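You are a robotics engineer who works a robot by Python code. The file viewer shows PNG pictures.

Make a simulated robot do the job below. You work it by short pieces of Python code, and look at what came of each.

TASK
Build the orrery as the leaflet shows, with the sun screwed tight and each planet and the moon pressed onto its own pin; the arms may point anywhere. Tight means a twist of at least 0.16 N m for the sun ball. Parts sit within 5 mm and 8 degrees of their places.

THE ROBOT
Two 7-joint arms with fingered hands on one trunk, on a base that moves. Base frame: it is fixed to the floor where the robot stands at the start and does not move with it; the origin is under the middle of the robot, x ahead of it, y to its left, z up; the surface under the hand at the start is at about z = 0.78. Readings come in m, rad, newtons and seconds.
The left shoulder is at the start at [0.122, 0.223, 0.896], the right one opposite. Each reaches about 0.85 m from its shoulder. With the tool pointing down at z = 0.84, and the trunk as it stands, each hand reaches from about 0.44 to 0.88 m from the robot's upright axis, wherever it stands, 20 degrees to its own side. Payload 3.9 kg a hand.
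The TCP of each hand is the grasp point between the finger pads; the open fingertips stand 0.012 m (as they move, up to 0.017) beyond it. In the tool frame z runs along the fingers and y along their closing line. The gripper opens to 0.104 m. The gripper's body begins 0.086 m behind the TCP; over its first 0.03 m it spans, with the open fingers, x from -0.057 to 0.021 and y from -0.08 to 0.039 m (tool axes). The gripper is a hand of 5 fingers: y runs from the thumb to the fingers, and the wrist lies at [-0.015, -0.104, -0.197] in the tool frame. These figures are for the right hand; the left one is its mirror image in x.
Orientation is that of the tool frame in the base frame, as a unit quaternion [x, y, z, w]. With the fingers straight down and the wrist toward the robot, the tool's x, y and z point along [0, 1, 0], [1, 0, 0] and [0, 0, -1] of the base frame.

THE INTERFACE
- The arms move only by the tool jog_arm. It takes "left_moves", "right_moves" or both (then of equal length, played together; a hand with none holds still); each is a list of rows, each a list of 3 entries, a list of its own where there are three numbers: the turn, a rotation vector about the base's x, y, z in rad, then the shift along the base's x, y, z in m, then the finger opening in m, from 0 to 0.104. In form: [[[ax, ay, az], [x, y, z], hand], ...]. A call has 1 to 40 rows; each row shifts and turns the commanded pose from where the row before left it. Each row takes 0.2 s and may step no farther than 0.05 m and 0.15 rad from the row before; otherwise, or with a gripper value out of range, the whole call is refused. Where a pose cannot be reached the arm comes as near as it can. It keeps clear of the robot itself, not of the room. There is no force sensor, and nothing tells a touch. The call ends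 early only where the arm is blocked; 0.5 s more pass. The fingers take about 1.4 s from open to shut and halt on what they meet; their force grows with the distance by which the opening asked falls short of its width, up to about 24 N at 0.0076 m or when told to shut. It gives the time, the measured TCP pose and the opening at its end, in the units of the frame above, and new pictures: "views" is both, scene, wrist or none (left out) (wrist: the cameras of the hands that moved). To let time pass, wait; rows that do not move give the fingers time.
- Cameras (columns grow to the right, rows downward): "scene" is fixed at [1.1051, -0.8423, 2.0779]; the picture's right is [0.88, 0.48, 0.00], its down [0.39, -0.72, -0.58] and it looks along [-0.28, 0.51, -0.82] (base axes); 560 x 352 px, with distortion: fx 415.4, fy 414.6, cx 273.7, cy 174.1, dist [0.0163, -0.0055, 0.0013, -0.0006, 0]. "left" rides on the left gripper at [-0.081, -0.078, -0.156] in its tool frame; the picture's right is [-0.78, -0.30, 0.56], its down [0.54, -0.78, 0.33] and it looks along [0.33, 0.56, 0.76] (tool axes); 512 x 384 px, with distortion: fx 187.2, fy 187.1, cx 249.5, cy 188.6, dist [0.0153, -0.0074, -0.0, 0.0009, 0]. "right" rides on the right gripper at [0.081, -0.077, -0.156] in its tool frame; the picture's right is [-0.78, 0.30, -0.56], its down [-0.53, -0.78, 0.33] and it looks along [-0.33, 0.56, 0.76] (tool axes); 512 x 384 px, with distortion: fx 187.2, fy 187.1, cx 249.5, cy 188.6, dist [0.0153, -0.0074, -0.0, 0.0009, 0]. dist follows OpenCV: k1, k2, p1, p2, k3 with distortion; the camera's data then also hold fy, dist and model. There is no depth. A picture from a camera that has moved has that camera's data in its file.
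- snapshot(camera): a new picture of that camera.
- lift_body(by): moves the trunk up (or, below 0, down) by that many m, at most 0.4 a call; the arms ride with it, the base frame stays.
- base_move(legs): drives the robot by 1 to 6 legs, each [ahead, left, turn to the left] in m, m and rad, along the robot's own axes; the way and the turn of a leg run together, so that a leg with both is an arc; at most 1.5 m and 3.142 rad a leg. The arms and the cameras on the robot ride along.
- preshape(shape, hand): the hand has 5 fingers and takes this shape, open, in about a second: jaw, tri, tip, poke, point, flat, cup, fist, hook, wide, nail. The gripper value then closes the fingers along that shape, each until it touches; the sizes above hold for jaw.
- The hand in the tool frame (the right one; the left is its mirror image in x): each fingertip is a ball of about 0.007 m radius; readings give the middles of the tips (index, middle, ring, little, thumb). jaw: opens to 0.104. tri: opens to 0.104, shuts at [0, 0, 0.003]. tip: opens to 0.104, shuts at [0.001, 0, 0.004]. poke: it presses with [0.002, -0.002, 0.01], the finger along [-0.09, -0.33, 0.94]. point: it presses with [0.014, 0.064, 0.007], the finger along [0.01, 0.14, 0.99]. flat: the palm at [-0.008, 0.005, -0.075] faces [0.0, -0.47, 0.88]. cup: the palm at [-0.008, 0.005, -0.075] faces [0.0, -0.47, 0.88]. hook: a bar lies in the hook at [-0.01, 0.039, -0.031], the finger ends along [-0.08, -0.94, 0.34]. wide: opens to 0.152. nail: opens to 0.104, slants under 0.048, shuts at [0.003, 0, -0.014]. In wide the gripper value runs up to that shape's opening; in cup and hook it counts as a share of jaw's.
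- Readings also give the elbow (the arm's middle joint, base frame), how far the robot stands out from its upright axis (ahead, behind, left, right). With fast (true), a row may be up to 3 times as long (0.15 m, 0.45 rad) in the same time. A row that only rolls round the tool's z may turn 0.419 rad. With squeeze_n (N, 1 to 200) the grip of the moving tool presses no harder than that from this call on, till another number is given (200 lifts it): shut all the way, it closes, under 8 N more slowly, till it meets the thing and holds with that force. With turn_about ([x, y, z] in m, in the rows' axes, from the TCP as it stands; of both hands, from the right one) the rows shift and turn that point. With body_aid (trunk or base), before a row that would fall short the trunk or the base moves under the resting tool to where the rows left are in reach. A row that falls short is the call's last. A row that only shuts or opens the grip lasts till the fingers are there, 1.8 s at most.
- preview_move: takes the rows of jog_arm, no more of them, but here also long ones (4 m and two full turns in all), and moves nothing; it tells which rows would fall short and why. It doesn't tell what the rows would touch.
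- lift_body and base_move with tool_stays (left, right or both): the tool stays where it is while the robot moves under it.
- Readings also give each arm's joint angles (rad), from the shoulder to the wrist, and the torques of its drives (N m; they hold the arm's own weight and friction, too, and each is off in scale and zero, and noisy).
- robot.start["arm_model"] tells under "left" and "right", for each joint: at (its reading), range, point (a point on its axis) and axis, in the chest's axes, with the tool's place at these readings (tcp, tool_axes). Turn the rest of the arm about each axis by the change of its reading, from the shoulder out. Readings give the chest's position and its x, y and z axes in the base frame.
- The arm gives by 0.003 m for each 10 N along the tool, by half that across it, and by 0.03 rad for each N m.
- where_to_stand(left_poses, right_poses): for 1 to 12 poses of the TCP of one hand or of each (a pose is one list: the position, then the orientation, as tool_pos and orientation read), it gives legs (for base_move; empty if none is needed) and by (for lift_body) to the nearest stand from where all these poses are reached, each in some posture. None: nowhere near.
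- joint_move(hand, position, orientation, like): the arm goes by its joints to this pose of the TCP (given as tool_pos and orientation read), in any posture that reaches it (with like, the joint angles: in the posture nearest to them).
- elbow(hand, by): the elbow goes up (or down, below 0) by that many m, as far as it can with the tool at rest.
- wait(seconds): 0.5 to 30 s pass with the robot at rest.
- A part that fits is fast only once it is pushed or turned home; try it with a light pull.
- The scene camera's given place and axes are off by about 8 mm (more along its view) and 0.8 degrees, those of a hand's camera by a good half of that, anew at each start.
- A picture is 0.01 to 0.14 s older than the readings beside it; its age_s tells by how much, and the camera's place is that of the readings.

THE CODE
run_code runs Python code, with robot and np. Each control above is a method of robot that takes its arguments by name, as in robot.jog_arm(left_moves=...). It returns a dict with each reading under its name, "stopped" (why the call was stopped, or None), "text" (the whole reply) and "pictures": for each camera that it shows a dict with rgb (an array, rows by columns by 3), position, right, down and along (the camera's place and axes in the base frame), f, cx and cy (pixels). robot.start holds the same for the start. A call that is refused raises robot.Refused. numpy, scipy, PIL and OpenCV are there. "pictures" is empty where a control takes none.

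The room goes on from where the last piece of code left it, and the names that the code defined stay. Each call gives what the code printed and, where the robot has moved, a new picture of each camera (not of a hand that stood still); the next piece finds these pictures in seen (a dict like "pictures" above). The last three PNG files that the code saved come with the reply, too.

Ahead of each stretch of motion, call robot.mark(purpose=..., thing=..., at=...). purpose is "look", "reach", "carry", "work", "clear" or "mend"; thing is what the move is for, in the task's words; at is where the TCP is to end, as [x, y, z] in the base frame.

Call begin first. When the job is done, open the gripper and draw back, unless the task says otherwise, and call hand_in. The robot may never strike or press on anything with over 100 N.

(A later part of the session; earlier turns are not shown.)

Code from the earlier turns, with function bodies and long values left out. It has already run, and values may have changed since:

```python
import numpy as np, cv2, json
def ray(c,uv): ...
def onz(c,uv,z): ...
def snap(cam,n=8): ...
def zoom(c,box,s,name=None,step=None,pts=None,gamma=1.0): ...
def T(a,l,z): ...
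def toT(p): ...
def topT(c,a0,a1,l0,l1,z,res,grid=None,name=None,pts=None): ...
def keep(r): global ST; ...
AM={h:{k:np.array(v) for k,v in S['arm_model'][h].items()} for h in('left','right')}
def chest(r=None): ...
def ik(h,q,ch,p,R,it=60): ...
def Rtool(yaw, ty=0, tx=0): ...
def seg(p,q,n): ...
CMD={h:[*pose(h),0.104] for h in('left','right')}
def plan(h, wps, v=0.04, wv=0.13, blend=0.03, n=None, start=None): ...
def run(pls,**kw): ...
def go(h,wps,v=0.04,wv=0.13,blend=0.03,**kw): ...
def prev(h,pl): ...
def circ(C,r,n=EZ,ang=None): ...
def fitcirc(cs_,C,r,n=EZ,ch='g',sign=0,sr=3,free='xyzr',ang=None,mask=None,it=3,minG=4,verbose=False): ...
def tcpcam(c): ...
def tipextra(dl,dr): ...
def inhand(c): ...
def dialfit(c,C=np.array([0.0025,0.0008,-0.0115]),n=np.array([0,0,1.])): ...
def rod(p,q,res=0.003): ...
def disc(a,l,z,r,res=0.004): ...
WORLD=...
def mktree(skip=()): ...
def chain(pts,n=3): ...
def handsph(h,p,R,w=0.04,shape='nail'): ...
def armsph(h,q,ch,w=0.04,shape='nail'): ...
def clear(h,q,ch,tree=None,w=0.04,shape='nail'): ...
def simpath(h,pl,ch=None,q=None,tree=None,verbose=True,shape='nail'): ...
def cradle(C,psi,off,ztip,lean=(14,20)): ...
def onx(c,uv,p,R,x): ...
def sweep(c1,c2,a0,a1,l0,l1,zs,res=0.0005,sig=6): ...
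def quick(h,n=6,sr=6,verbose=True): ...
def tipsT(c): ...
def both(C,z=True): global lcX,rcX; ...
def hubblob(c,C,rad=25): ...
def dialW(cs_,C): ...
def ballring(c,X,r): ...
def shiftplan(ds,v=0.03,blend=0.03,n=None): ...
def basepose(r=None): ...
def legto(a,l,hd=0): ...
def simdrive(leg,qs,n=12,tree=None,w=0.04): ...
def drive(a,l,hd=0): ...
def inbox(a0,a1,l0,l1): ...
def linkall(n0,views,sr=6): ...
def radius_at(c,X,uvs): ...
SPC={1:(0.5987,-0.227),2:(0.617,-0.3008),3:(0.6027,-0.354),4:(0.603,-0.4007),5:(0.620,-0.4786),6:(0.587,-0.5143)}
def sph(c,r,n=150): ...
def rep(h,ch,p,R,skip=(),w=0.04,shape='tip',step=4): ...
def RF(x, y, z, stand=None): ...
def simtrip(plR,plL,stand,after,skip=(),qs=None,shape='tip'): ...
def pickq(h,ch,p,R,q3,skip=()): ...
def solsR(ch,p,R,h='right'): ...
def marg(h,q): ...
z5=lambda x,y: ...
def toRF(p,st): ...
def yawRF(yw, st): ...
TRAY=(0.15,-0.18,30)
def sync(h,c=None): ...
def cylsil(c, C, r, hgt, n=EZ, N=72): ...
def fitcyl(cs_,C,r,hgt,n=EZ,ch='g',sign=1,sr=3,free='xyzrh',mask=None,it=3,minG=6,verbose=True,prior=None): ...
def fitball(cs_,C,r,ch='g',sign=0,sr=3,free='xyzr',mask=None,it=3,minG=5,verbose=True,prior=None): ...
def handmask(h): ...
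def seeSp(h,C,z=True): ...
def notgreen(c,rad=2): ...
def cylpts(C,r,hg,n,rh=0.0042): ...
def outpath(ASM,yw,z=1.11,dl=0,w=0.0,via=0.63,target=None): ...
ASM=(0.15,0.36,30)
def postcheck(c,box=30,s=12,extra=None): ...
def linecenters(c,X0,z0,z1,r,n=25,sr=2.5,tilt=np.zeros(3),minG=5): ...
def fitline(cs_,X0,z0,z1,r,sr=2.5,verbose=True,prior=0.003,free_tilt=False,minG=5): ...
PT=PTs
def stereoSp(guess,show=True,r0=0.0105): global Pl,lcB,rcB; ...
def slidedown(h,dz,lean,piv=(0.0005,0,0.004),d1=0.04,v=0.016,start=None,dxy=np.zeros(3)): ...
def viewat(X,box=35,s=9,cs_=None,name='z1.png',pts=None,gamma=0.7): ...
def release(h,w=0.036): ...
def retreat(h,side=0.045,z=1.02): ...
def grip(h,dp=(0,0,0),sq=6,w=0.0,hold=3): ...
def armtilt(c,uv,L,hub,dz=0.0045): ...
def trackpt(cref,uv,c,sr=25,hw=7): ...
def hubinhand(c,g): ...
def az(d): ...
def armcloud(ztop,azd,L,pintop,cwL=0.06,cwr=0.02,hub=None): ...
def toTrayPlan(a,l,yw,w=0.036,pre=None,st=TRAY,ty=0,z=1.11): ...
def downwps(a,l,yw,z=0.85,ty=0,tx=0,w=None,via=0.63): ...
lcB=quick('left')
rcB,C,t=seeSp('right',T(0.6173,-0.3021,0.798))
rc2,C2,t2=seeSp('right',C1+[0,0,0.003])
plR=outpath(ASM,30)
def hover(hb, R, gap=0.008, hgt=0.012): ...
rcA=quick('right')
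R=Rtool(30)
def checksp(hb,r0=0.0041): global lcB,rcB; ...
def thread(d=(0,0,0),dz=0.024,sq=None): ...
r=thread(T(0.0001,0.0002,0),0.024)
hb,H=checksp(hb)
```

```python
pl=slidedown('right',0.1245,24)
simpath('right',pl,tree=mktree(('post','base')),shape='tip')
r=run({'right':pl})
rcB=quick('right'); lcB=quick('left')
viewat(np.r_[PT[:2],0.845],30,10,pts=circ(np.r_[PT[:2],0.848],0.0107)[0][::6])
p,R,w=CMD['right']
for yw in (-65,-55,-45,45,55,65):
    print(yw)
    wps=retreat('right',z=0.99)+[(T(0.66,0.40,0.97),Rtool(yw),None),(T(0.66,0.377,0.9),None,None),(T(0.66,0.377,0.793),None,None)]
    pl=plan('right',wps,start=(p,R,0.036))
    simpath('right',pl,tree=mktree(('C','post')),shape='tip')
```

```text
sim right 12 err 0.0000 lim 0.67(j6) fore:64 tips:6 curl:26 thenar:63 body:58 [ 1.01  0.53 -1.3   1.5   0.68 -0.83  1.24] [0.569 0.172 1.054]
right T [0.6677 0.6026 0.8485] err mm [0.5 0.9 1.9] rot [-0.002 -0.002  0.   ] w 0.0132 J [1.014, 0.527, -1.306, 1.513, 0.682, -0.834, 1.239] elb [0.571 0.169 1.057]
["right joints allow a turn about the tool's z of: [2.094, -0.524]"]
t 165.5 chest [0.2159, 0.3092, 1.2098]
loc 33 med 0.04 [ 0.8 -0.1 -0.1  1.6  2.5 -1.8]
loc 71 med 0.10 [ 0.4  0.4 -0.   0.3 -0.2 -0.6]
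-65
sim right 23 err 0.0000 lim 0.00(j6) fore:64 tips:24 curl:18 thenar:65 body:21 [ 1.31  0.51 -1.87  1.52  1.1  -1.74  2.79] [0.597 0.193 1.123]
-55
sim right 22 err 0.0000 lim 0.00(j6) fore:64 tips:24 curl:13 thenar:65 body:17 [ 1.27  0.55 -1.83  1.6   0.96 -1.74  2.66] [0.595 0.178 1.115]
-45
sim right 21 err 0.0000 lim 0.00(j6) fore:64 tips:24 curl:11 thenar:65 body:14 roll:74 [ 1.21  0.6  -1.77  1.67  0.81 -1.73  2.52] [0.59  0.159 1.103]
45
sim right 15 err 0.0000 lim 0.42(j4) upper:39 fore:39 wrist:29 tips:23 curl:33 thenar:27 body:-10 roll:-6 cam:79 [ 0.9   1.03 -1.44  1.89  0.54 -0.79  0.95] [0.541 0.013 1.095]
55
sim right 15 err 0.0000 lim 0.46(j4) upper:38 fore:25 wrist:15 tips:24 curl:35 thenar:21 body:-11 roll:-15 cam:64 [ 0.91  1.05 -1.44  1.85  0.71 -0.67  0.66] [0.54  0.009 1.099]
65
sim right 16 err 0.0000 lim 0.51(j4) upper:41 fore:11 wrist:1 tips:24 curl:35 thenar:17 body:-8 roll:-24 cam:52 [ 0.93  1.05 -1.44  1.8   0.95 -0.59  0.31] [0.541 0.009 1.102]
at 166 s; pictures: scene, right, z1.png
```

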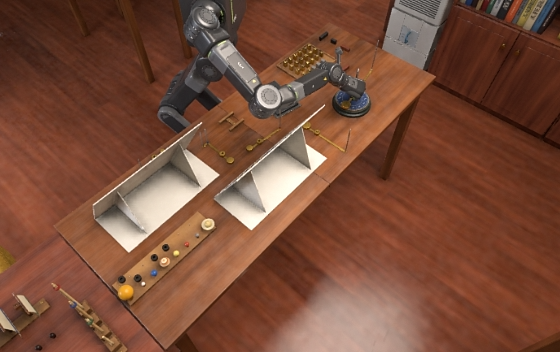

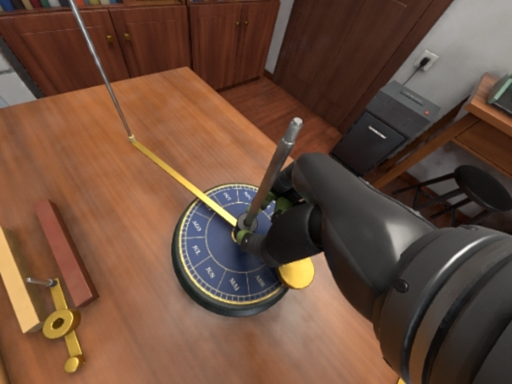

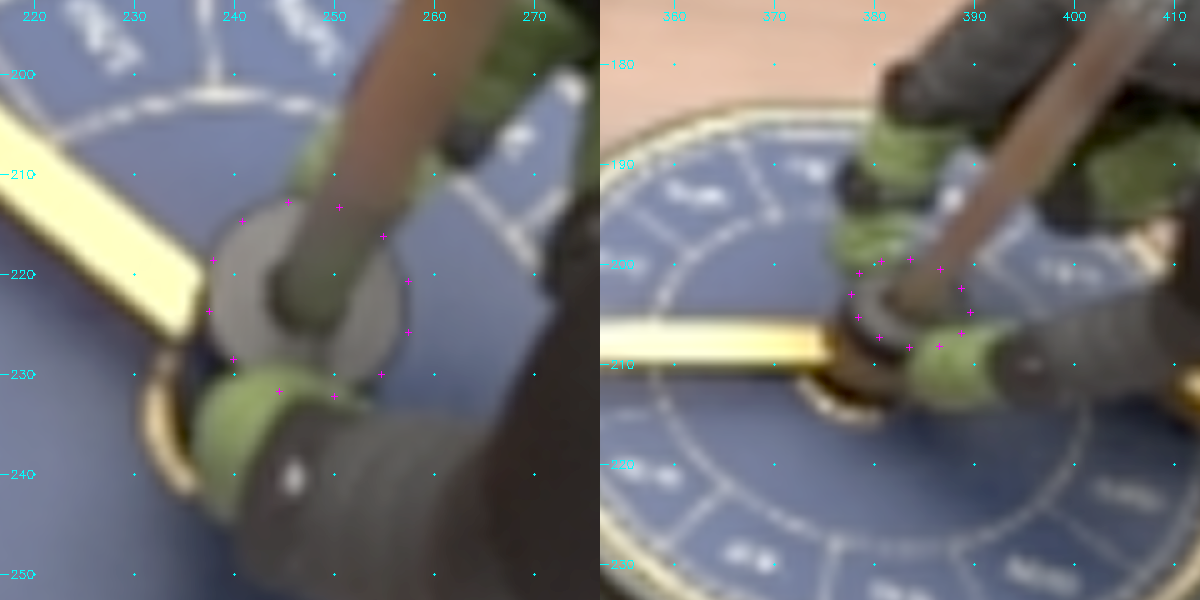

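```python
print(AM['right']['range'])
WORLD['Cp']=np.vstack([seg(T(0.797,0.376,0.785),T(0.797,0.376,0.92),30),circ(T(0.603,0.376,0.79),0.018)[0][::4]])
p,R,w=CMD['right']
for yw in (-70,-60,-50):
  for ty in (0,):
    print(yw,ty)
    wps=retreat('right',z=0.90)+[(T(0.67,0.44,0.89),Rtool(yw*0.6,8),None),(T(0.66,0.385,0.86),Rtool(yw,ty),None),(T(0.66,0.377,0.793),None,None)]
    pl=plan('right',wps,start=(p,R,0.036))
    simpath('right',pl[:3],tree=mktree(('C','post')),shape='tip')
    q=simpath('right',pl[:3],tree=mktree(('C','post')),shape='tip',verbose=False)
    simpath('right',pl[3:],q=q,tree=mktree(('C',)),shape='tip')
sc=snap('scene',8); 
top_=topT(lcB,0.55,0.85,0.3,0.46,0.7925,0.0004,0.02,'z1.png')
```

```text
[[-1.1519  2.9671]
 [-0.4014  2.5656]
 [-2.5656  2.5656]
 [ 0.0349  2.5133]
 [-2.8623  2.8623]
 [-2.0071  2.0071]
 [-3.002   3.002 ]]
-70 0
sim right 3 err 0.0000 lim 0.86(j4) fore:63 tips:24 curl:40 thenar:75 body:72 [ 1.07  0.66 -1.27  1.65  0.76 -0.94  1.26] [0.58  0.132 1.082]
sim right 16 err 0.0001 lim 0.00(j6) fore:65 tips:28 curl:22 thenar:65 body:23 [ 1.13  0.52 -1.6   1.48  0.95 -1.89  2.75] [0.582 0.182 1.08 ]
-60 0
sim right 3 err 0.0000 lim 0.86(j4) fore:63 tips:23 curl:40 thenar:75 body:72 [ 1.07  0.66 -1.27  1.65  0.76 -0.94  1.26] [0.58  0.132 1.082]
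sim right 15 err 0.0000 lim 0.00(j6) fore:68 tips:24 curl:19 thenar:65 body:19 [ 1.08  0.55 -1.54  1.56  0.81 -1.9   2.61] [0.577 0.168 1.07 ]
-50 0
sim right 3 err 0.0000 lim 0.86(j4) fore:63 tips:23 curl:39 thenar:75 body:71 [ 1.07  0.66 -1.27  1.65  0.77 -0.93  1.25] [0.58  0.132 1.082]
sim right 14 err 0.0000 lim 0.00(j6) fore:72 tips:19 curl:18 thenar:62 body:16 roll:77 [ 1.    0.58 -1.45  1.64  0.65 -1.89  2.43] [0.568 0.151 1.054]
at 166 s; pictures: z1.png
```

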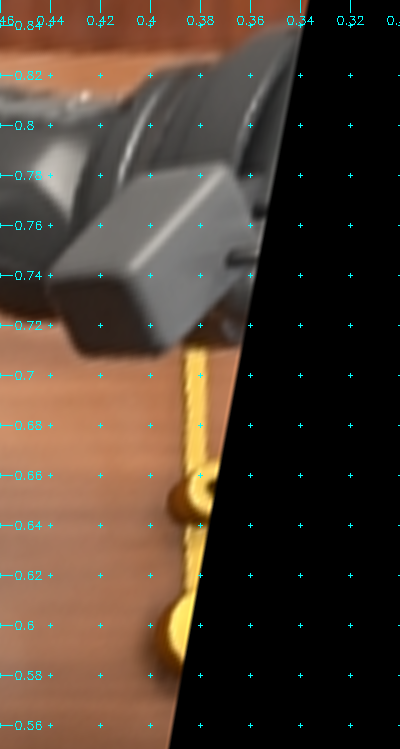

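```python
p,R,w=CMD['right']
yw=-60
wps=retreat('right',z=0.90)+[(T(0.67,0.45,0.885),Rtool(yw*0.55,10),None),(T(0.66,0.39,0.85),Rtool(yw,0),None),(T(0.66,0.377,0.822),None,None)]
plC=release('right')+plan('right',wps,start=(p,R,0.036))
prev('right',plC+plan('right',[(T(0.66,0.377,0.793),None,None),(T(0.66,0.40,0.86),None,None)],start=plC[-1]))
q=np.array(ST['right_joint angles']); ch=chest(); tr=mktree(('C',))
for p1,R1,w1 in plC:
    q,e=ik('right',q,ch,p1,R1,20); c=clear('right',q,ch,tr,0.036,'tip'); print(np.round(toT(p1),3),np.round(q,2),{k:int(v*1000) for k,v in c.items() if v<0.04})
```

```text
every row is in reach
[0.667 0.602 0.847] [ 1.01  0.52 -1.31  1.5   0.68 -0.83  1.24] {'tips': 11, 'curl': 14, 'thenar': 35, 'body': 18}
[0.672 0.593 0.86 ] [ 1.03  0.56 -1.3   1.53  0.72 -0.84  1.22] {'tips': 18, 'curl': 24, 'body': 28}
[0.682 0.575 0.884] [ 1.06  0.62 -1.28  1.59  0.78 -0.87  1.2 ] {'tips': 30}
[0.688 0.557 0.898] [ 1.07  0.66 -1.27  1.65  0.76 -0.94  1.26] {}
[0.686 0.544 0.898] [ 1.06  0.67 -1.26  1.71  0.67 -1.05  1.41] {}
[0.684 0.532 0.896] [ 1.04  0.67 -1.26  1.76  0.59 -1.17  1.55] {}
[0.682 0.519 0.894] [ 1.03  0.66 -1.26  1.8   0.53 -1.3   1.66] {}
[0.68  0.506 0.892] [ 1.02  0.65 -1.26  1.83  0.5  -1.43  1.77] {}
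[0.678 0.494 0.891] [ 1.02  0.63 -1.26  1.84  0.47 -1.55  1.86] {}
[0.675 0.481 0.889] [ 1.01  0.61 -1.25  1.84  0.45 -1.67  1.95] {}
[0.673 0.469 0.887] [ 1.01  0.58 -1.25  1.84  0.45 -1.78  2.04] {}
[0.671 0.456 0.885] [ 1.    0.56 -1.24  1.82  0.45 -1.88  2.11] {}
[0.669 0.442 0.88 ] [ 0.98  0.54 -1.23  1.79  0.46 -1.97  2.18] {}
[0.666 0.427 0.872] [ 1.03  0.54 -1.3   1.75  0.57 -2.01  2.31] {}
[0.664 0.412 0.863] [ 1.12  0.55 -1.41  1.71  0.72 -2.    2.46] {}
[0.661 0.397 0.853] [ 1.15  0.55 -1.47  1.66  0.83 -2.01  2.55] {'curl': 33}
[0.66  0.384 0.836] [ 1.12  0.56 -1.47  1.63  0.83 -2.    2.58] {'curl': 21, 'body': 28}
[0.66  0.377 0.822] [ 1.09  0.57 -1.48  1.62  0.82 -1.97  2.59] {'tips': 35, 'curl': 15, 'body': 20}
at 166 s; pictures: scene
```

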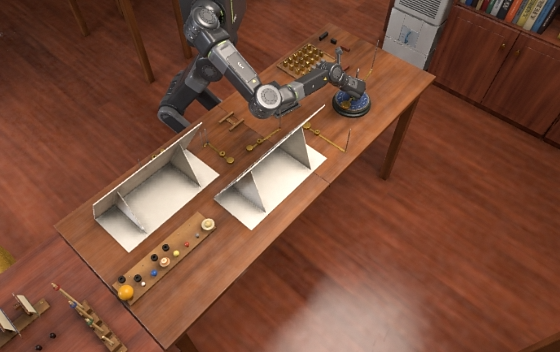

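```python
p,R,w=CMD['right']
wps=retreat('right',z=0.90)+[(T(0.67,0.45,0.885),Rtool(yw*0.55,10),None),(T(0.662,0.395,0.85),Rtool(yw,0),None),(T(0.66,0.382,0.826),None,None)]
plC=release('right')+plan('right',wps,start=(p,R,0.036))
robot.mark(purpose='reach',thing='Jupiter arm',at=[float(x) for x in T(0.66,0.377,0.793)])
r=run({'right':plC},squeeze_n=200)
rcB=quick('right'); lcB=quick('left')
HC=fitcirc([rcB],T(0.66,0.377,0.7925),0.0108,sign=0,free='xy',sr=5,verbose=True)[0]
HC=fitcirc([rcB],HC,0.0038,sign=1,free='xy',sr=3,verbose=True)[0]
p,R=tcpcam(rcB); print((HC-p)@R)
viewat(HC,45,7,pts=circ(HC,0.0108)[0][::6])
```

```text
right T [0.6624 0.3814 0.8272] err mm [ 2.4 -0.6  1.2] rot [-0.005  0.003 -0.003] w 0.0341 J [1.155, 0.567, -1.545, 1.621, 0.881, -1.96, 2.621] elb [0.589 0.167 1.087]
["right joints allow a turn about the tool's z of: [0.524, -2.269]"]
t 170.6 chest [0.2162, 0.31, 1.209]
few 0
loc 81 med 0.09 [ 0.5  0.1  0.5 -1.   0.8 -0.1]
circ [0.659  0.3754 0.7925] r 0.0108 tilt [0. 0.] n [72] med 0.17
circ [0.6591 0.3753 0.7925] r 0.0038 tilt [0. 0.] n [72] med 0.10
[-0.0038  0.0029  0.0336]
at 171 s; pictures: scene, right, z1.png
```

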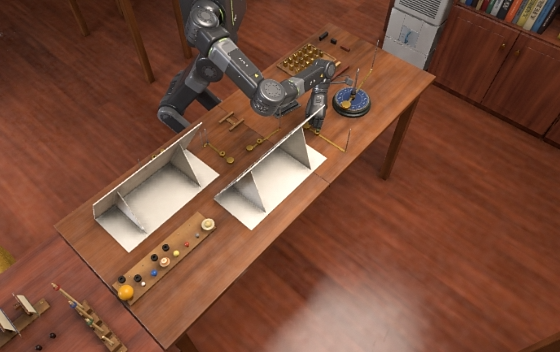

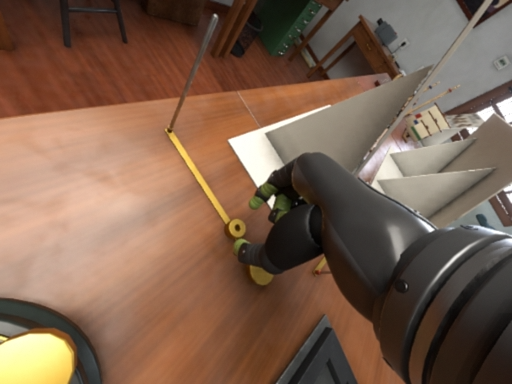

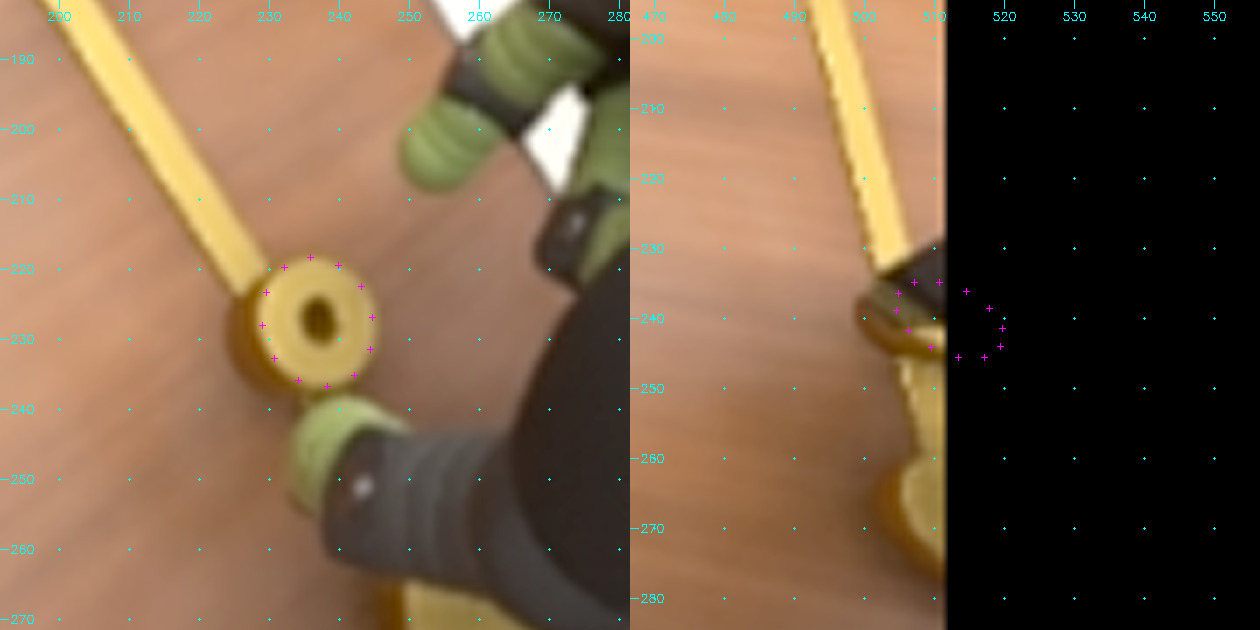

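```python
p,R,w=CMD['right']; t=(HC-tcpcam(rcB)[0])@tcpcam(rcB)[1]
tg=p+R@np.array([t[0],t[1],t[2]-0.0005])
r=run({'right':plan('right',[(p+R@np.array([t[0],t[1],0.015]),None,None),(tg,None,None)],v=0.012,blend=0.008)})
rcB=quick('right')
HC2=fitcirc([rcB],HC,0.0038,sign=1,free='xy',sr=3,verbose=True)[0]
p,R=tcpcam(rcB); t=(HC2-p)@R; print(t, rcB['tips'][[0,4]])
viewat(HC2,40,9,cs_=[rcB],pts=circ(HC2,0.0108)[0][::6])
```

```text
right T [0.6597 0.3765 0.7941] err mm [ 1.6 -1.1  1.2] rot [-0.005  0.003 -0.001] w 0.0341 J [1.1, 0.555, -1.562, 1.576, 0.836, -1.902, 2.623] elb [0.582 0.168 1.072]
["right joints allow a turn about the tool's z of: [0.524, -2.269]"]
t 171.9 chest [0.2162, 0.3102, 1.209]
few 0
circ [0.6584 0.376  0.7925] r 0.0038 tilt [0. 0.] n [72] med 0.09
[0.0003 0.001  0.0011] [[-0.0004  0.0246  0.0049]
 [ 0.0004 -0.0263  0.0028]]
at 172 s; pictures: scene, right, z1.png
```

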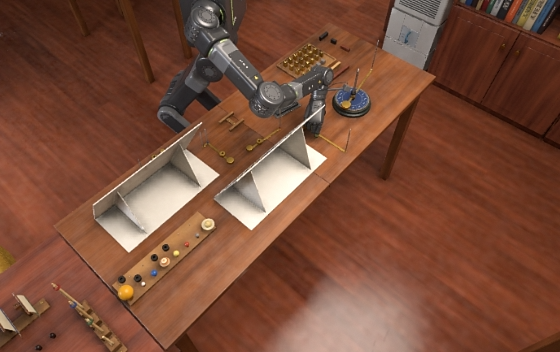

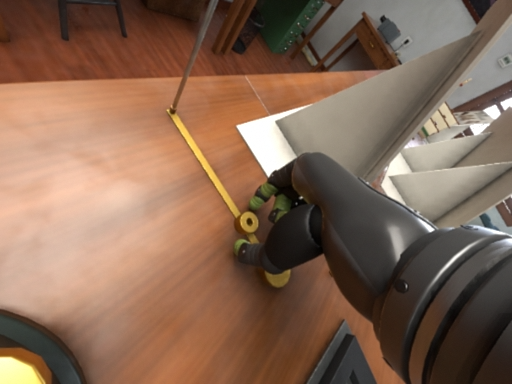

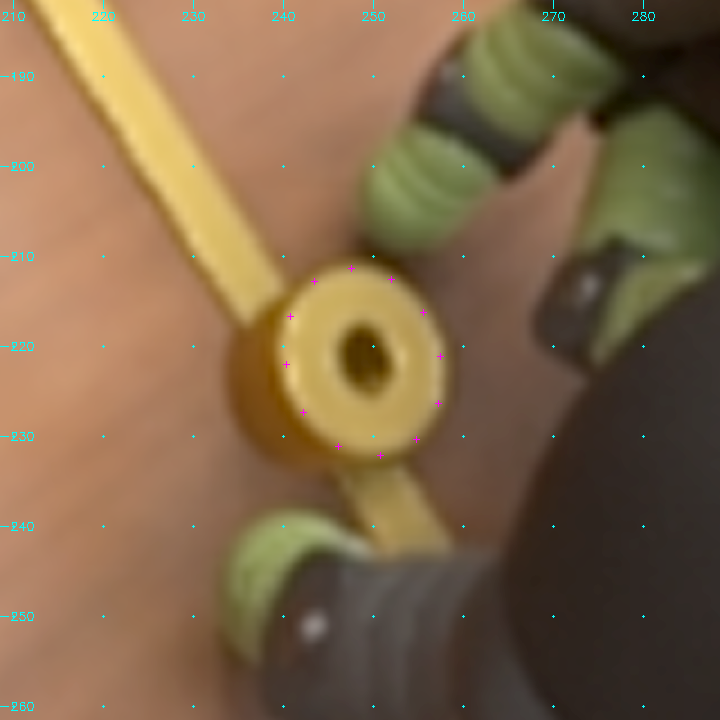

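```python
p,R,w=CMD['right']
r=grip('right',R@np.array([0,0.0008,0.0003]),sq=24,hold=2)
rc0C=quick('right')
hb=hubinhand(rc0C,np.array([0,0,0.0008])); print(hb)
zoom(rc0C,(205,180,295,265),8,'z1.png',10,gamma=0.7)
zoom(rc0C,(150,85,200,135),10,'z2.png',10,gamma=0.7)
WORLD.pop('C'); WORLD.pop('Cp'); OT=mktree()
R1=Rtool(12)
wps=[(T(0.659,0.385,0.83),None,None),(T(0.662,0.43,0.92),Rtool(-45),None),(T(0.666,0.53,1.01),Rtool(-10),None),(PT+[0,0,0.035],R1,None)]
plR=plan('right',wps); simpath('right',plR,shape='tip'); prev('right',plR)
```

```text
right T [0.6588 0.3764 0.7926] err mm [ 0.3 -0.5  0. ] rot [-0.004  0.001 -0.001] w 0.0111 J [1.098, 0.557, -1.564, 1.576, 0.834, -1.901, 2.623] elb [0.582 0.168 1.072]
["right joints allow a turn about the tool's z of: [0.524, -2.269]"]
t 174.0 chest [0.2162, 0.3102, 1.209]
tips [ 0.0004  0.0125  0.0037 -0.0001 -0.017   0.0032]
few 0
[-0.0001 -0.0004  0.0008]
sim right 13 err 0.0000 lim 0.00(j6) fore:74 tips:23 curl:21 body:23 cam:75 [ 1.58  0.31 -1.56  1.53  0.91 -1.55  1.53] [0.597 0.265 1.205]
every row is in reach
at 174 s; pictures: scene, right, z1.png, z2.png
```

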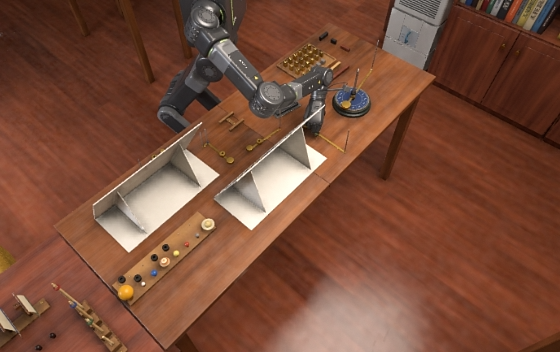

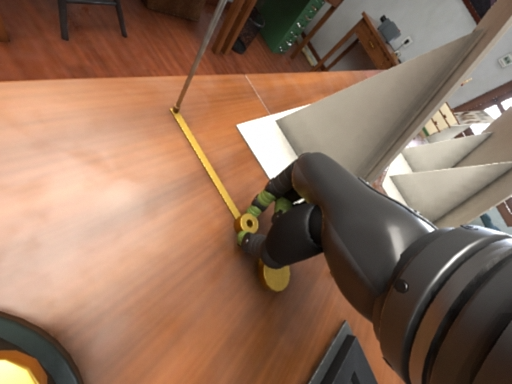

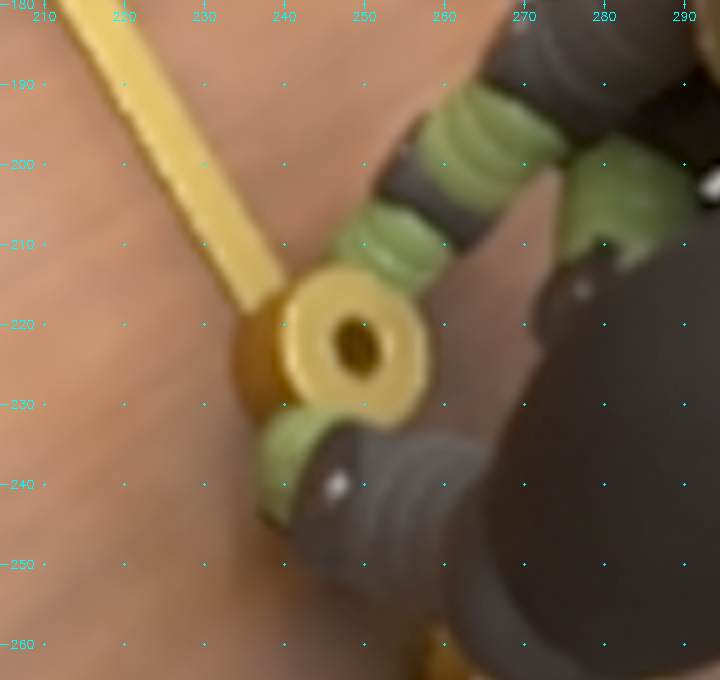

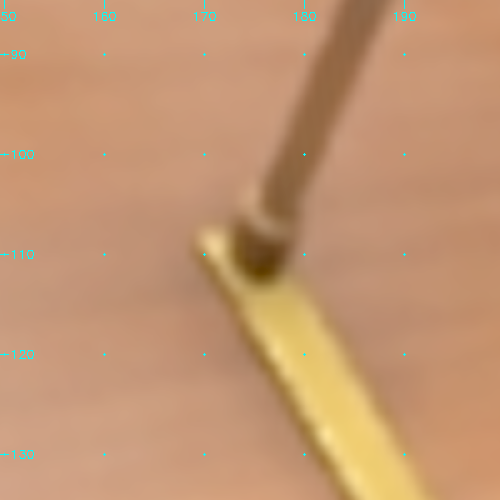

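```python
robot.mark(purpose='carry',thing='Jupiter arm',at=[float(x) for x in np.r_[PT[:2],0.861]])
r=run({'right':plR})
def pinvec(c,uv,hb,L):
    t=inhand(c); d=ray(t,uv); o=t['position']; b=d@(o-hb); cc=(o-hb)@(o-hb)-L*L
    s=-b+np.sqrt(b*b-cc); return o+s*d-hb
t0=inhand(rc0C); p0,R0=tcpcam(rc0C)
X=onz(rc0C,(175.7,110.5),0.7885); v0=(X-p0)@R0-hb; LC=np.linalg.norm(v0); print(v0,LC)
hb,H=checksp(hb,0.0038)
uv,s=trackpt(rc0C,(175.7,110.5),rcB,sr=30); v1=pinvec(rcB,uv,hb,LC); print(uv,s,v1, 'pitch change deg',np.degrees((v0[2]-v1[2])/LC))
zoom(rcB,(150,85,200,135),10,'z2.png',10,gamma=0.7,pts=[uv]);
```

```text
right T [0.6672 0.6031 1.0104] err mm [ 1.3 -0.1  0.5] rot [ 0.001 -0.004  0.002] w 0.0111 J [1.691, 0.304, -1.716, 1.536, 1.021, -1.456, 1.604] elb [0.598 0.261 1.243]
["right joints allow a turn about the tool's z of: [1.571, -2.443]"]
t 177.3 chest [0.2161, 0.3104, 1.2108]
[0.1176 0.0675 0.0027] 0.13566060349918707
loc 72 med 0.06 [ 0.  -1.4 -1.4 -0.9  1.2 -2.4]
loc 89 med 0.08 [ 0.8  0.1  0.  -0.6 -1.   0.3]
in hand [-0.0003 -0.0006  0.0008] hole-tip [-0.0014 -0.0005  0.0363] cmd-cam [ 0.0009  0.0001 -0.0021]
[179.7 103.5] 0.92686313 [ 0.1176  0.0667 -0.0114] pitch change deg 5.916642811631994
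at 177 s; pictures: scene, right, z1.png, z2.png
```

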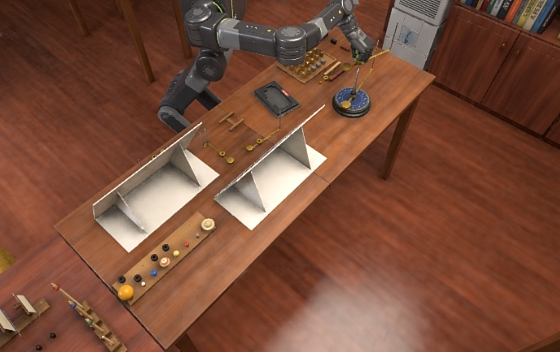

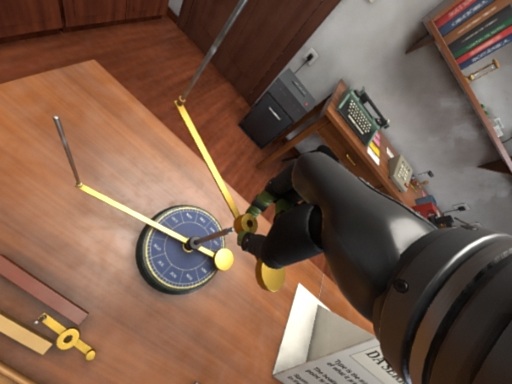

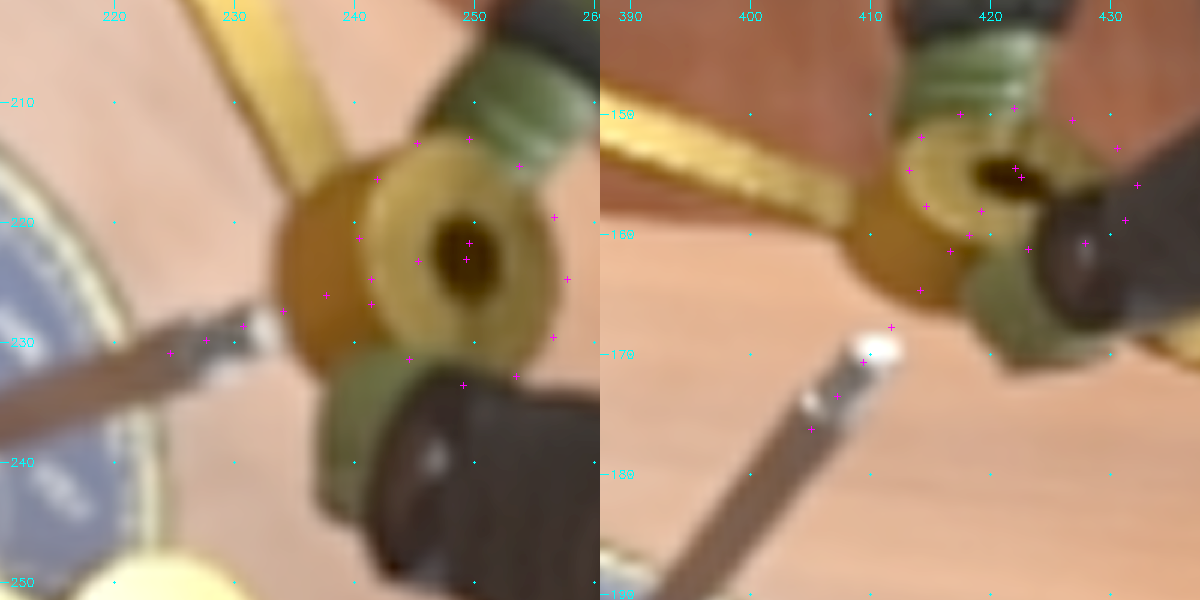

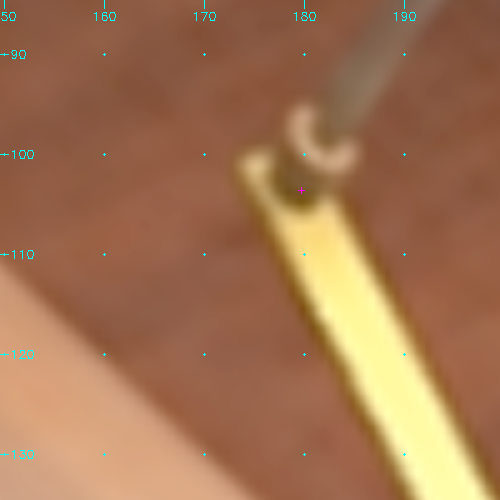

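```python
sync('right',rcB)
R=Rtool(12,-8)
r=go('right',[(hover(hb,R,0.007),R,None)],v=0.008,wv=0.06)
hb,H=checksp(hb,0.0038)
uv,s=trackpt(rc0C,(175.7,110.5),rcB,sr=30); v1=pinvec(rcB,uv,hb,LC); print(uv,s,v1, 'world pitch',np.degrees((tcpcam(rcB)[1]@v1-R0@v0)[2]/LC))
```

```text
right T [0.6684 0.6039 0.994 ] err mm [ 2.   0.2 -0.6] rot [-0.     0.005  0.002] w 0.0111 J [1.679, 0.213, -1.758, 1.429, 1.033, -1.52, 1.529] elb [0.589 0.294 1.236]
["right joints allow a turn about the tool's z of: [1.222, -2.269]"]
t 178.2 chest [0.2162, 0.3106, 1.2108]
loc 83 med 0.06 [ 2.1  0.5 -1.1  0.1 -3.   1.4]
loc 89 med 0.08 [ 1.  -0.   0.  -0.5 -1.2  0.1]
in hand [-0.0003 -0.0005  0.0008] hole-tip [ 0.0008 -0.0001  0.0181] cmd-cam [-0.0008  0.0001  0.0009]
[179.7 103.5] 0.93285644 [ 0.1176  0.0667 -0.0113] world pitch -0.9509972421930091
at 178 s; pictures: scene, right, z1.png
```

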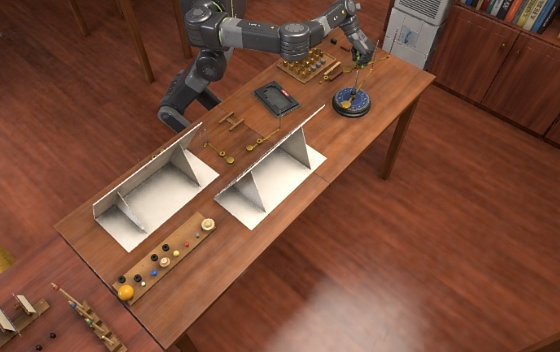

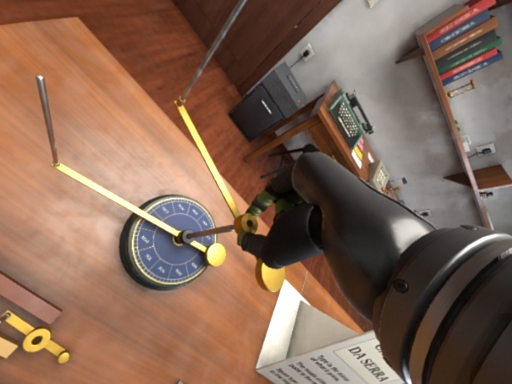

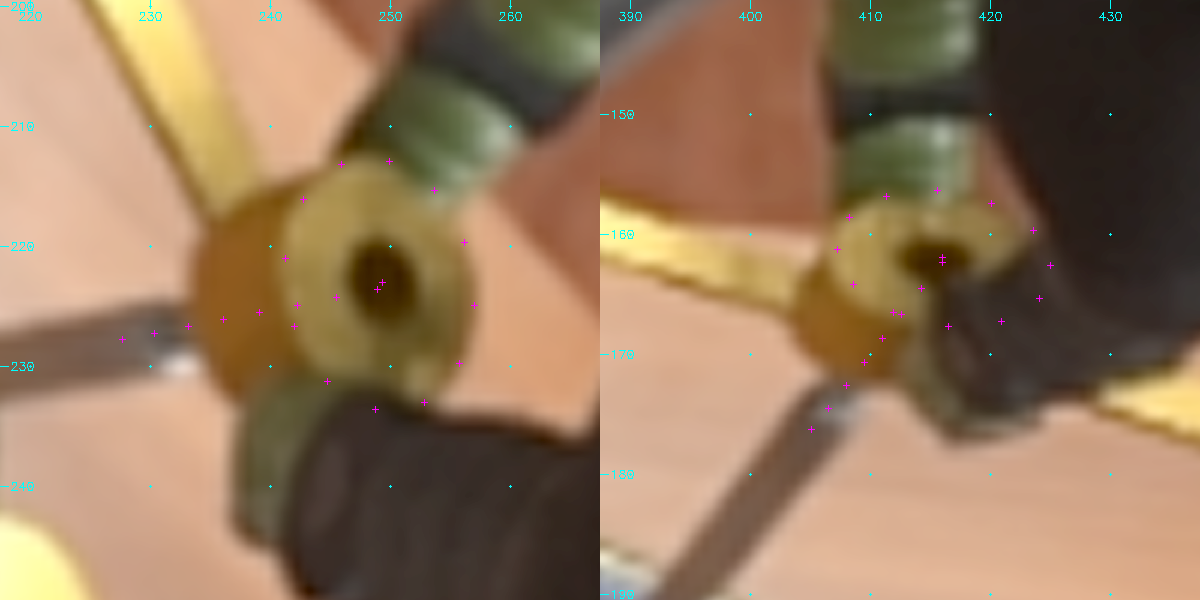

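```python
r=thread(T(-0.0006,0,0),0.011)
hb1,H=checksp(hb,0.0038); print(hb1-hb)
if np.linalg.norm(hb1-hb)<0.0008:
    r=thread(dz=0.012,sq=8); hb2,H=checksp(hb,0.0038)
```

```text
right T [0.6679 0.6031 0.9828] err mm [ 2.1 -0.7 -0.8] rot [0.001 0.004 0.002] w 0.0111 J [1.684, 0.209, -1.789, 1.435, 1.04, -1.496, 1.552] elb [0.588 0.293 1.236]
["right joints allow a turn about the tool's z of: [1.222, -2.269]"]
t 179.3 chest [0.2169, 0.3105, 1.2087]
loc 80 med 0.05 [ 0.2 -1.4 -1.   2.4  0.7  0.4]
loc 90 med 0.08 [ 0.7  0.   0.  -0.5 -0.7  0.1]
in hand [-0.0003 -0.0004  0.0008] hole-tip [ 0.0002 -0.0001  0.0061] cmd-cam [-0.0007  0.0002  0.0019]
[0.0001 0.0001 0.    ]
right T [0.6682 0.6027 0.9697] err mm [ 2.4 -1.  -1.9] rot [-0.     0.003  0.002] w 0.0139 J [1.663, 0.206, -1.798, 1.424, 1.021, -1.485, 1.557] elb [0.587 0.295 1.227]
["right joints allow a turn about the tool's z of: [1.222, -2.269]"]
t 180.5 chest [0.2166, 0.31, 1.2087]
loc 76 med 0.05 [ 0.  -0.4  0.7 -0.1  0.9  1.9]
loc 91 med 0.08 [ 0.8  0.  -0.  -0.6 -0.8 -0.2]
in hand [ 0.001  -0.0012  0.0008] hole-tip [ 0.0003  0.0004 -0.0061] cmd-cam [-0.0018  0.0008  0.0019]
at 180 s; pictures: scene, right, z1.png
```

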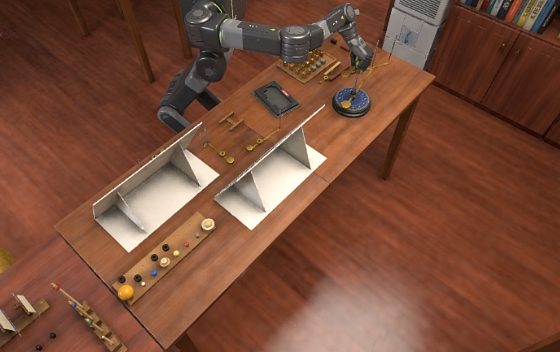

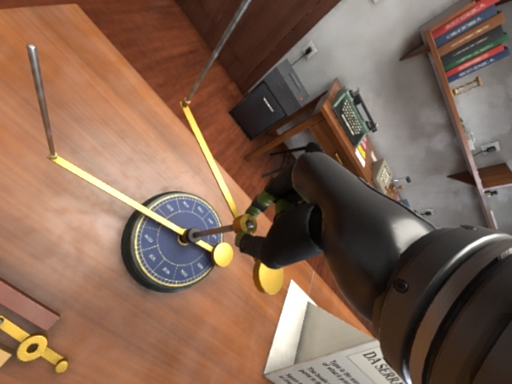

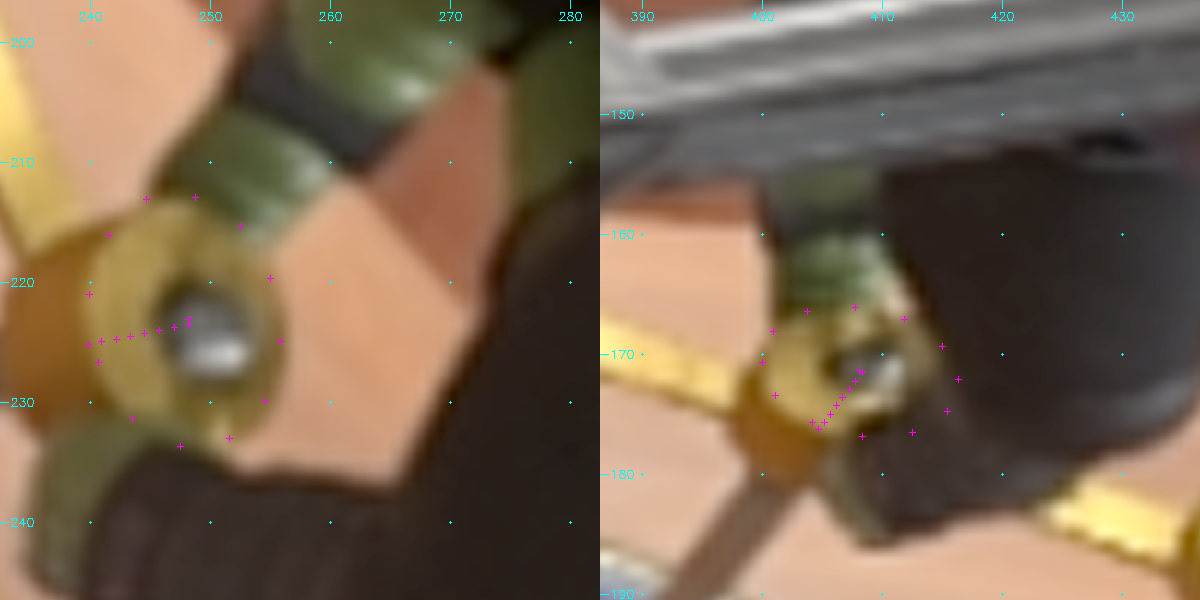

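```python
pl=slidedown('right',0.1085,32,piv=(0.0,0,0.004),d1=0.05)
simpath('right',pl,tree=mktree(('post','base')),shape='tip')
r=run({'right':pl},squeeze_n=5)
rcB=quick('right'); lcB=quick('left')
o=fitcirc([rcB,lcB],np.r_[PT[:2],0.861],0.0108,sign=-1,free='z',sr=3,verbose=True)
viewat(np.r_[PT[:2],0.855],30,10,pts=circ(o[0],0.0107)[0][::6])
```

```text
sim right 12 err 0.0001 lim 0.59(j6) tips:22 curl:43 body:72 [ 1.34  0.49 -1.77  1.61  0.56 -0.96  1.99] [0.599 0.201 1.132]
right T [0.6688 0.6    0.8627] err mm [ 2.6 -1.6 -0.1] rot [ 0.     0.003 -0.003] w 0.0119 J [1.326, 0.497, -1.752, 1.606, 0.553, -0.958, 1.976] elb [0.6   0.195 1.132]
["right joints allow a turn about the tool's z of: [2.094, -2.618]"]
t 183.2 chest [0.2163, 0.3098, 1.2099]
loc 29 med 0.05 [ 0.6 -0.5 -0.5  1.7  0.9 -1.2]
loc 65 med 0.08 [ 0.4  0.7 -0.2  0.8 -0.2 -0.9]
circ [0.6659 0.6032 0.8619] r 0.0108 tilt [0. 0.] n [65, 66] med 0.20
at 183 s; pictures: scene, right, z1.png
```

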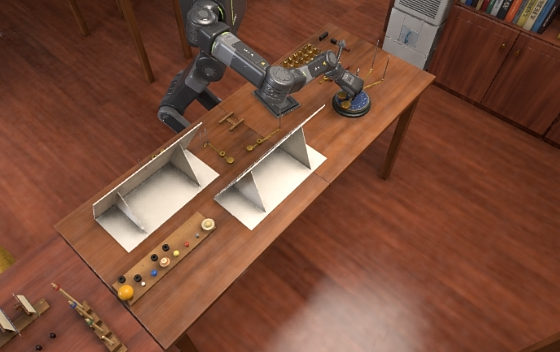

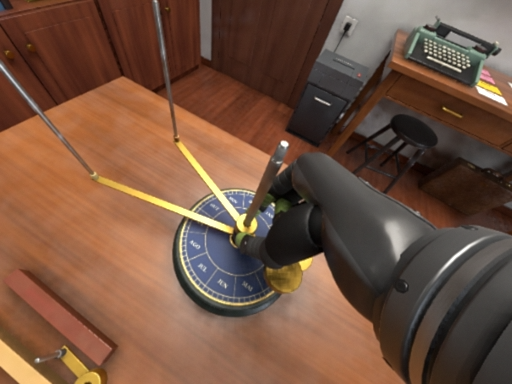

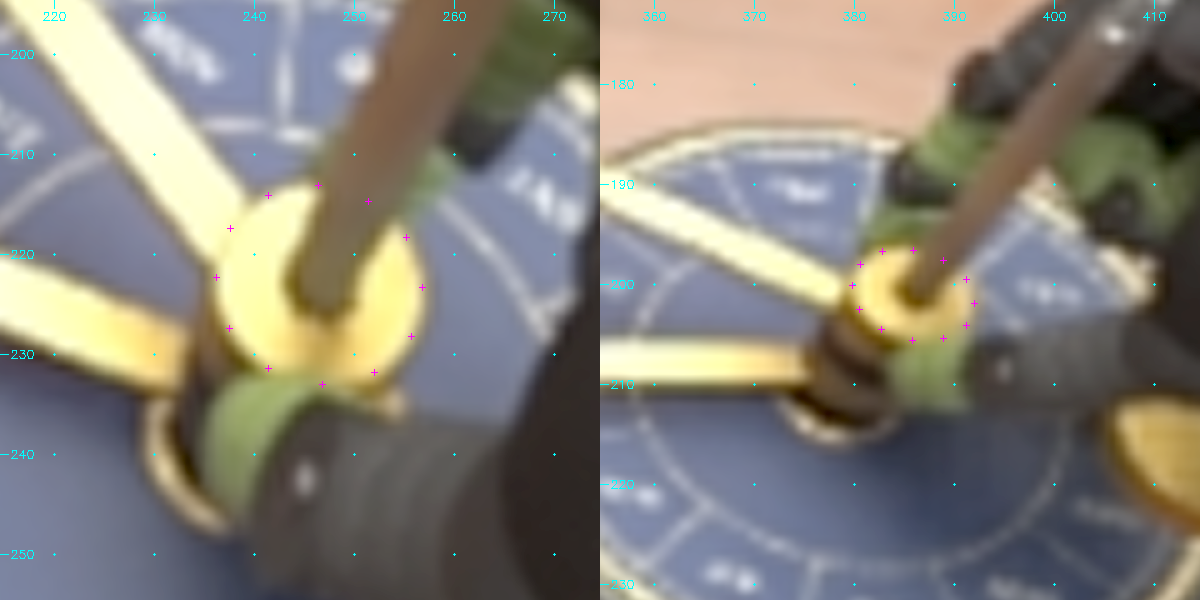

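```python
X=onz(rcB,(176,139),0.858); d=toT(X-PT); print(np.hypot(*d[:2]),np.degrees(np.arctan2(d[1],d[0])))
WORLD['C']=armcloud(0.861,np.degrees(np.arctan2(d[1],d[0])),0.136,0.99,0.056)
WORLD['pegs']=np.array([T(0.5945,l,0.795) for l in (-0.245,-0.295,-0.345,-0.395,-0.445,-0.495)])
for k in (3,4,5,6): WORLD['sp%d'%k]=circ(T(*SPC[k],0.802),0.0107)[0][::4]
OT=mktree()
p,R,w=CMD['right']
for yw in (75,82,90):
    wps=toTrayPlan(*SPC[3],yw,w=0.032)
    plR=release('right')+plan('right',wps,start=(p,R,0.036))
    o=simtrip(plR,None,TRAY,{'right':downwps(*SPC[3],yw,0.802)},skip=('sp3',))
```

```text
0.13718922995728527 69.53611230317854
sim right 19 err 0.0000 lim 0.37(j4) tips:7 curl:14 thenar:35 body:18 roll:53 [ 1.88  1.71 -1.51  2.    1.97 -1.33 -0.46] [ 0.42  -0.12   1.204]
drive right  tcp [ 0.635 -0.356  1.11 ]
drive left  tcp [0.467 0.245 1.099]
sim right 10 err 0.0000 lim 0.36(j3) fore:50 wrist:68 tips:3 curl:19 thenar:52 body:51 cam:20 [ 1.47  1.58 -2.21  1.93  1.91 -0.32 -0.89] [ 0.449 -0.641  1.197]
sim right 20 err 0.0000 lim 0.38(j4) tips:7 curl:14 thenar:35 body:18 roll:53 [ 1.87  1.69 -1.5   1.95  2.04 -1.37 -0.59] [ 0.428 -0.116  1.207]
drive right  tcp [ 0.635 -0.356  1.11 ]
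drive left  tcp [0.467 0.245 1.099]
sim right 10 err 0.0000 lim 0.40(j3) fore:59 tips:1 curl:21 thenar:49 body:53 cam:28 [ 1.45  1.56 -2.17  1.89  2.09 -0.4  -1.15] [ 0.455 -0.637  1.197]
sim right 21 err 0.0000 lim 0.39(j4) tips:7 curl:14 thenar:35 body:18 roll:53 [ 1.85  1.65 -1.5   1.9   2.11 -1.42 -0.74] [ 0.437 -0.111  1.21 ]
drive right  tcp [ 0.635 -0.356  1.11 ]
drive left  tcp [0.467 0.245 1.099]
sim right 10 err 0.0000 lim 0.46(j3) fore:68 tips:1 curl:21 thenar:45 body:54 roll:78 cam:38 [ 1.41  1.53 -2.11  1.84  2.2  -0.5  -1.35] [ 0.463 -0.631  1.195]
at 183 s; pictures: none, as the robot has not moved
```

```python
def leave(a,l,yw,thing,nextthing,zt,w=0.032,ty=0,pre=None,wrel=0.036,zg=0.802):
    p,R,_=CMD['right']
    wps=toTrayPlan(a,l,yw,w=w,ty=ty,pre=pre)
    plR=release('right',wrel)+plan('right',wps,start=(p,R,wrel))
    robot.mark(purpose='clear',thing=thing,at=[float(x) for x in wps[-1][0]])
    r=run({'right':plR},squeeze_n=200)
    if r['stopped']: raise Exception('stopped')
    global lcB,rcA
    lcB=quick('left')
    if zt:
        o=fitcirc([lcB],np.r_[PT[:2],zt],0.0108,sign=-1,free='z',sr=3,verbose=True)
        viewat(np.r_[PT[:2],zt],40,10,cs_=[lcB],name='z3.png')
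    robot.mark(purpose='reach',thing=nextthing,at=[float(x) for x in T(a,l,zg)])
    r=drive(*TRAY)
    if r['stopped']: raise Exception('stopped')
    rcA=quick('right'); sync('right',rcA)
def descend(a,l,yw,z=0.832,ty=0,tx=0,skip=(),w=None,minc=0.008):
    pl=plan('right',downwps(a,l,yw,z,ty,tx,w))
    simpath('right',pl,shape='tip',tree=mktree(skip))
    return run({'right':pl})
leave(*SPC[3],78,'Jupiter arm','spacer',0.861)
pl=plan('right',downwps(*SPC[3],78,0.832)); simpath('right',pl,shape='tip');
```

```text
right T [0.6425 0.1818 1.1074] err mm [ 1.4  1.1 -2.6] rot [0.001 0.006 0.001] w 0.0315 J [1.836, 1.696, -1.471, 1.983, 2.004, -1.339, -0.513] elb [ 0.424 -0.117  1.208]
["right joints allow a turn about the tool's z of: [3.142, -2.618]"]
t 189.4 chest [0.2153, 0.3064, 1.2085]
loc 66 med 0.10 [ 0.2  0.2  0.7 -0.1  1.1 -1.9]
circ [0.6659 0.6032 0.8616] r 0.0108 tilt [0. 0.] n [67] med 0.10
leg [-0.275 -0.466  0.01 ] now [ 0.1511 -0.1786  0.    ] hd 30.1 None
left [0.4745 0.2438 1.1001] err [1.5 0.2 3.3] [-0.002 -0.001 -0.003] 0.0301
right [ 0.6413 -0.3563  1.1078] err [ 5.1 -2.5 -2.2] [ 0.001  0.006 -0.006] 0.0309
t 192.9 chest [0.0855, -0.2154, 1.2109]
loc 30 med 0.10 [-1.6 -1.6  1.  -1.8  1.5 -2.1]
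sim right 9 err 0.0000 lim 0.47(j4) fore:57 wrist:66 tips:21 curl:43 thenar:74 body:79 cam:20 [ 1.46  1.65 -2.09  1.98  1.89 -0.45 -0.89] [ 0.434 -0.651  1.201]
at 193 s; pictures: scene, right, left, z3.png
```

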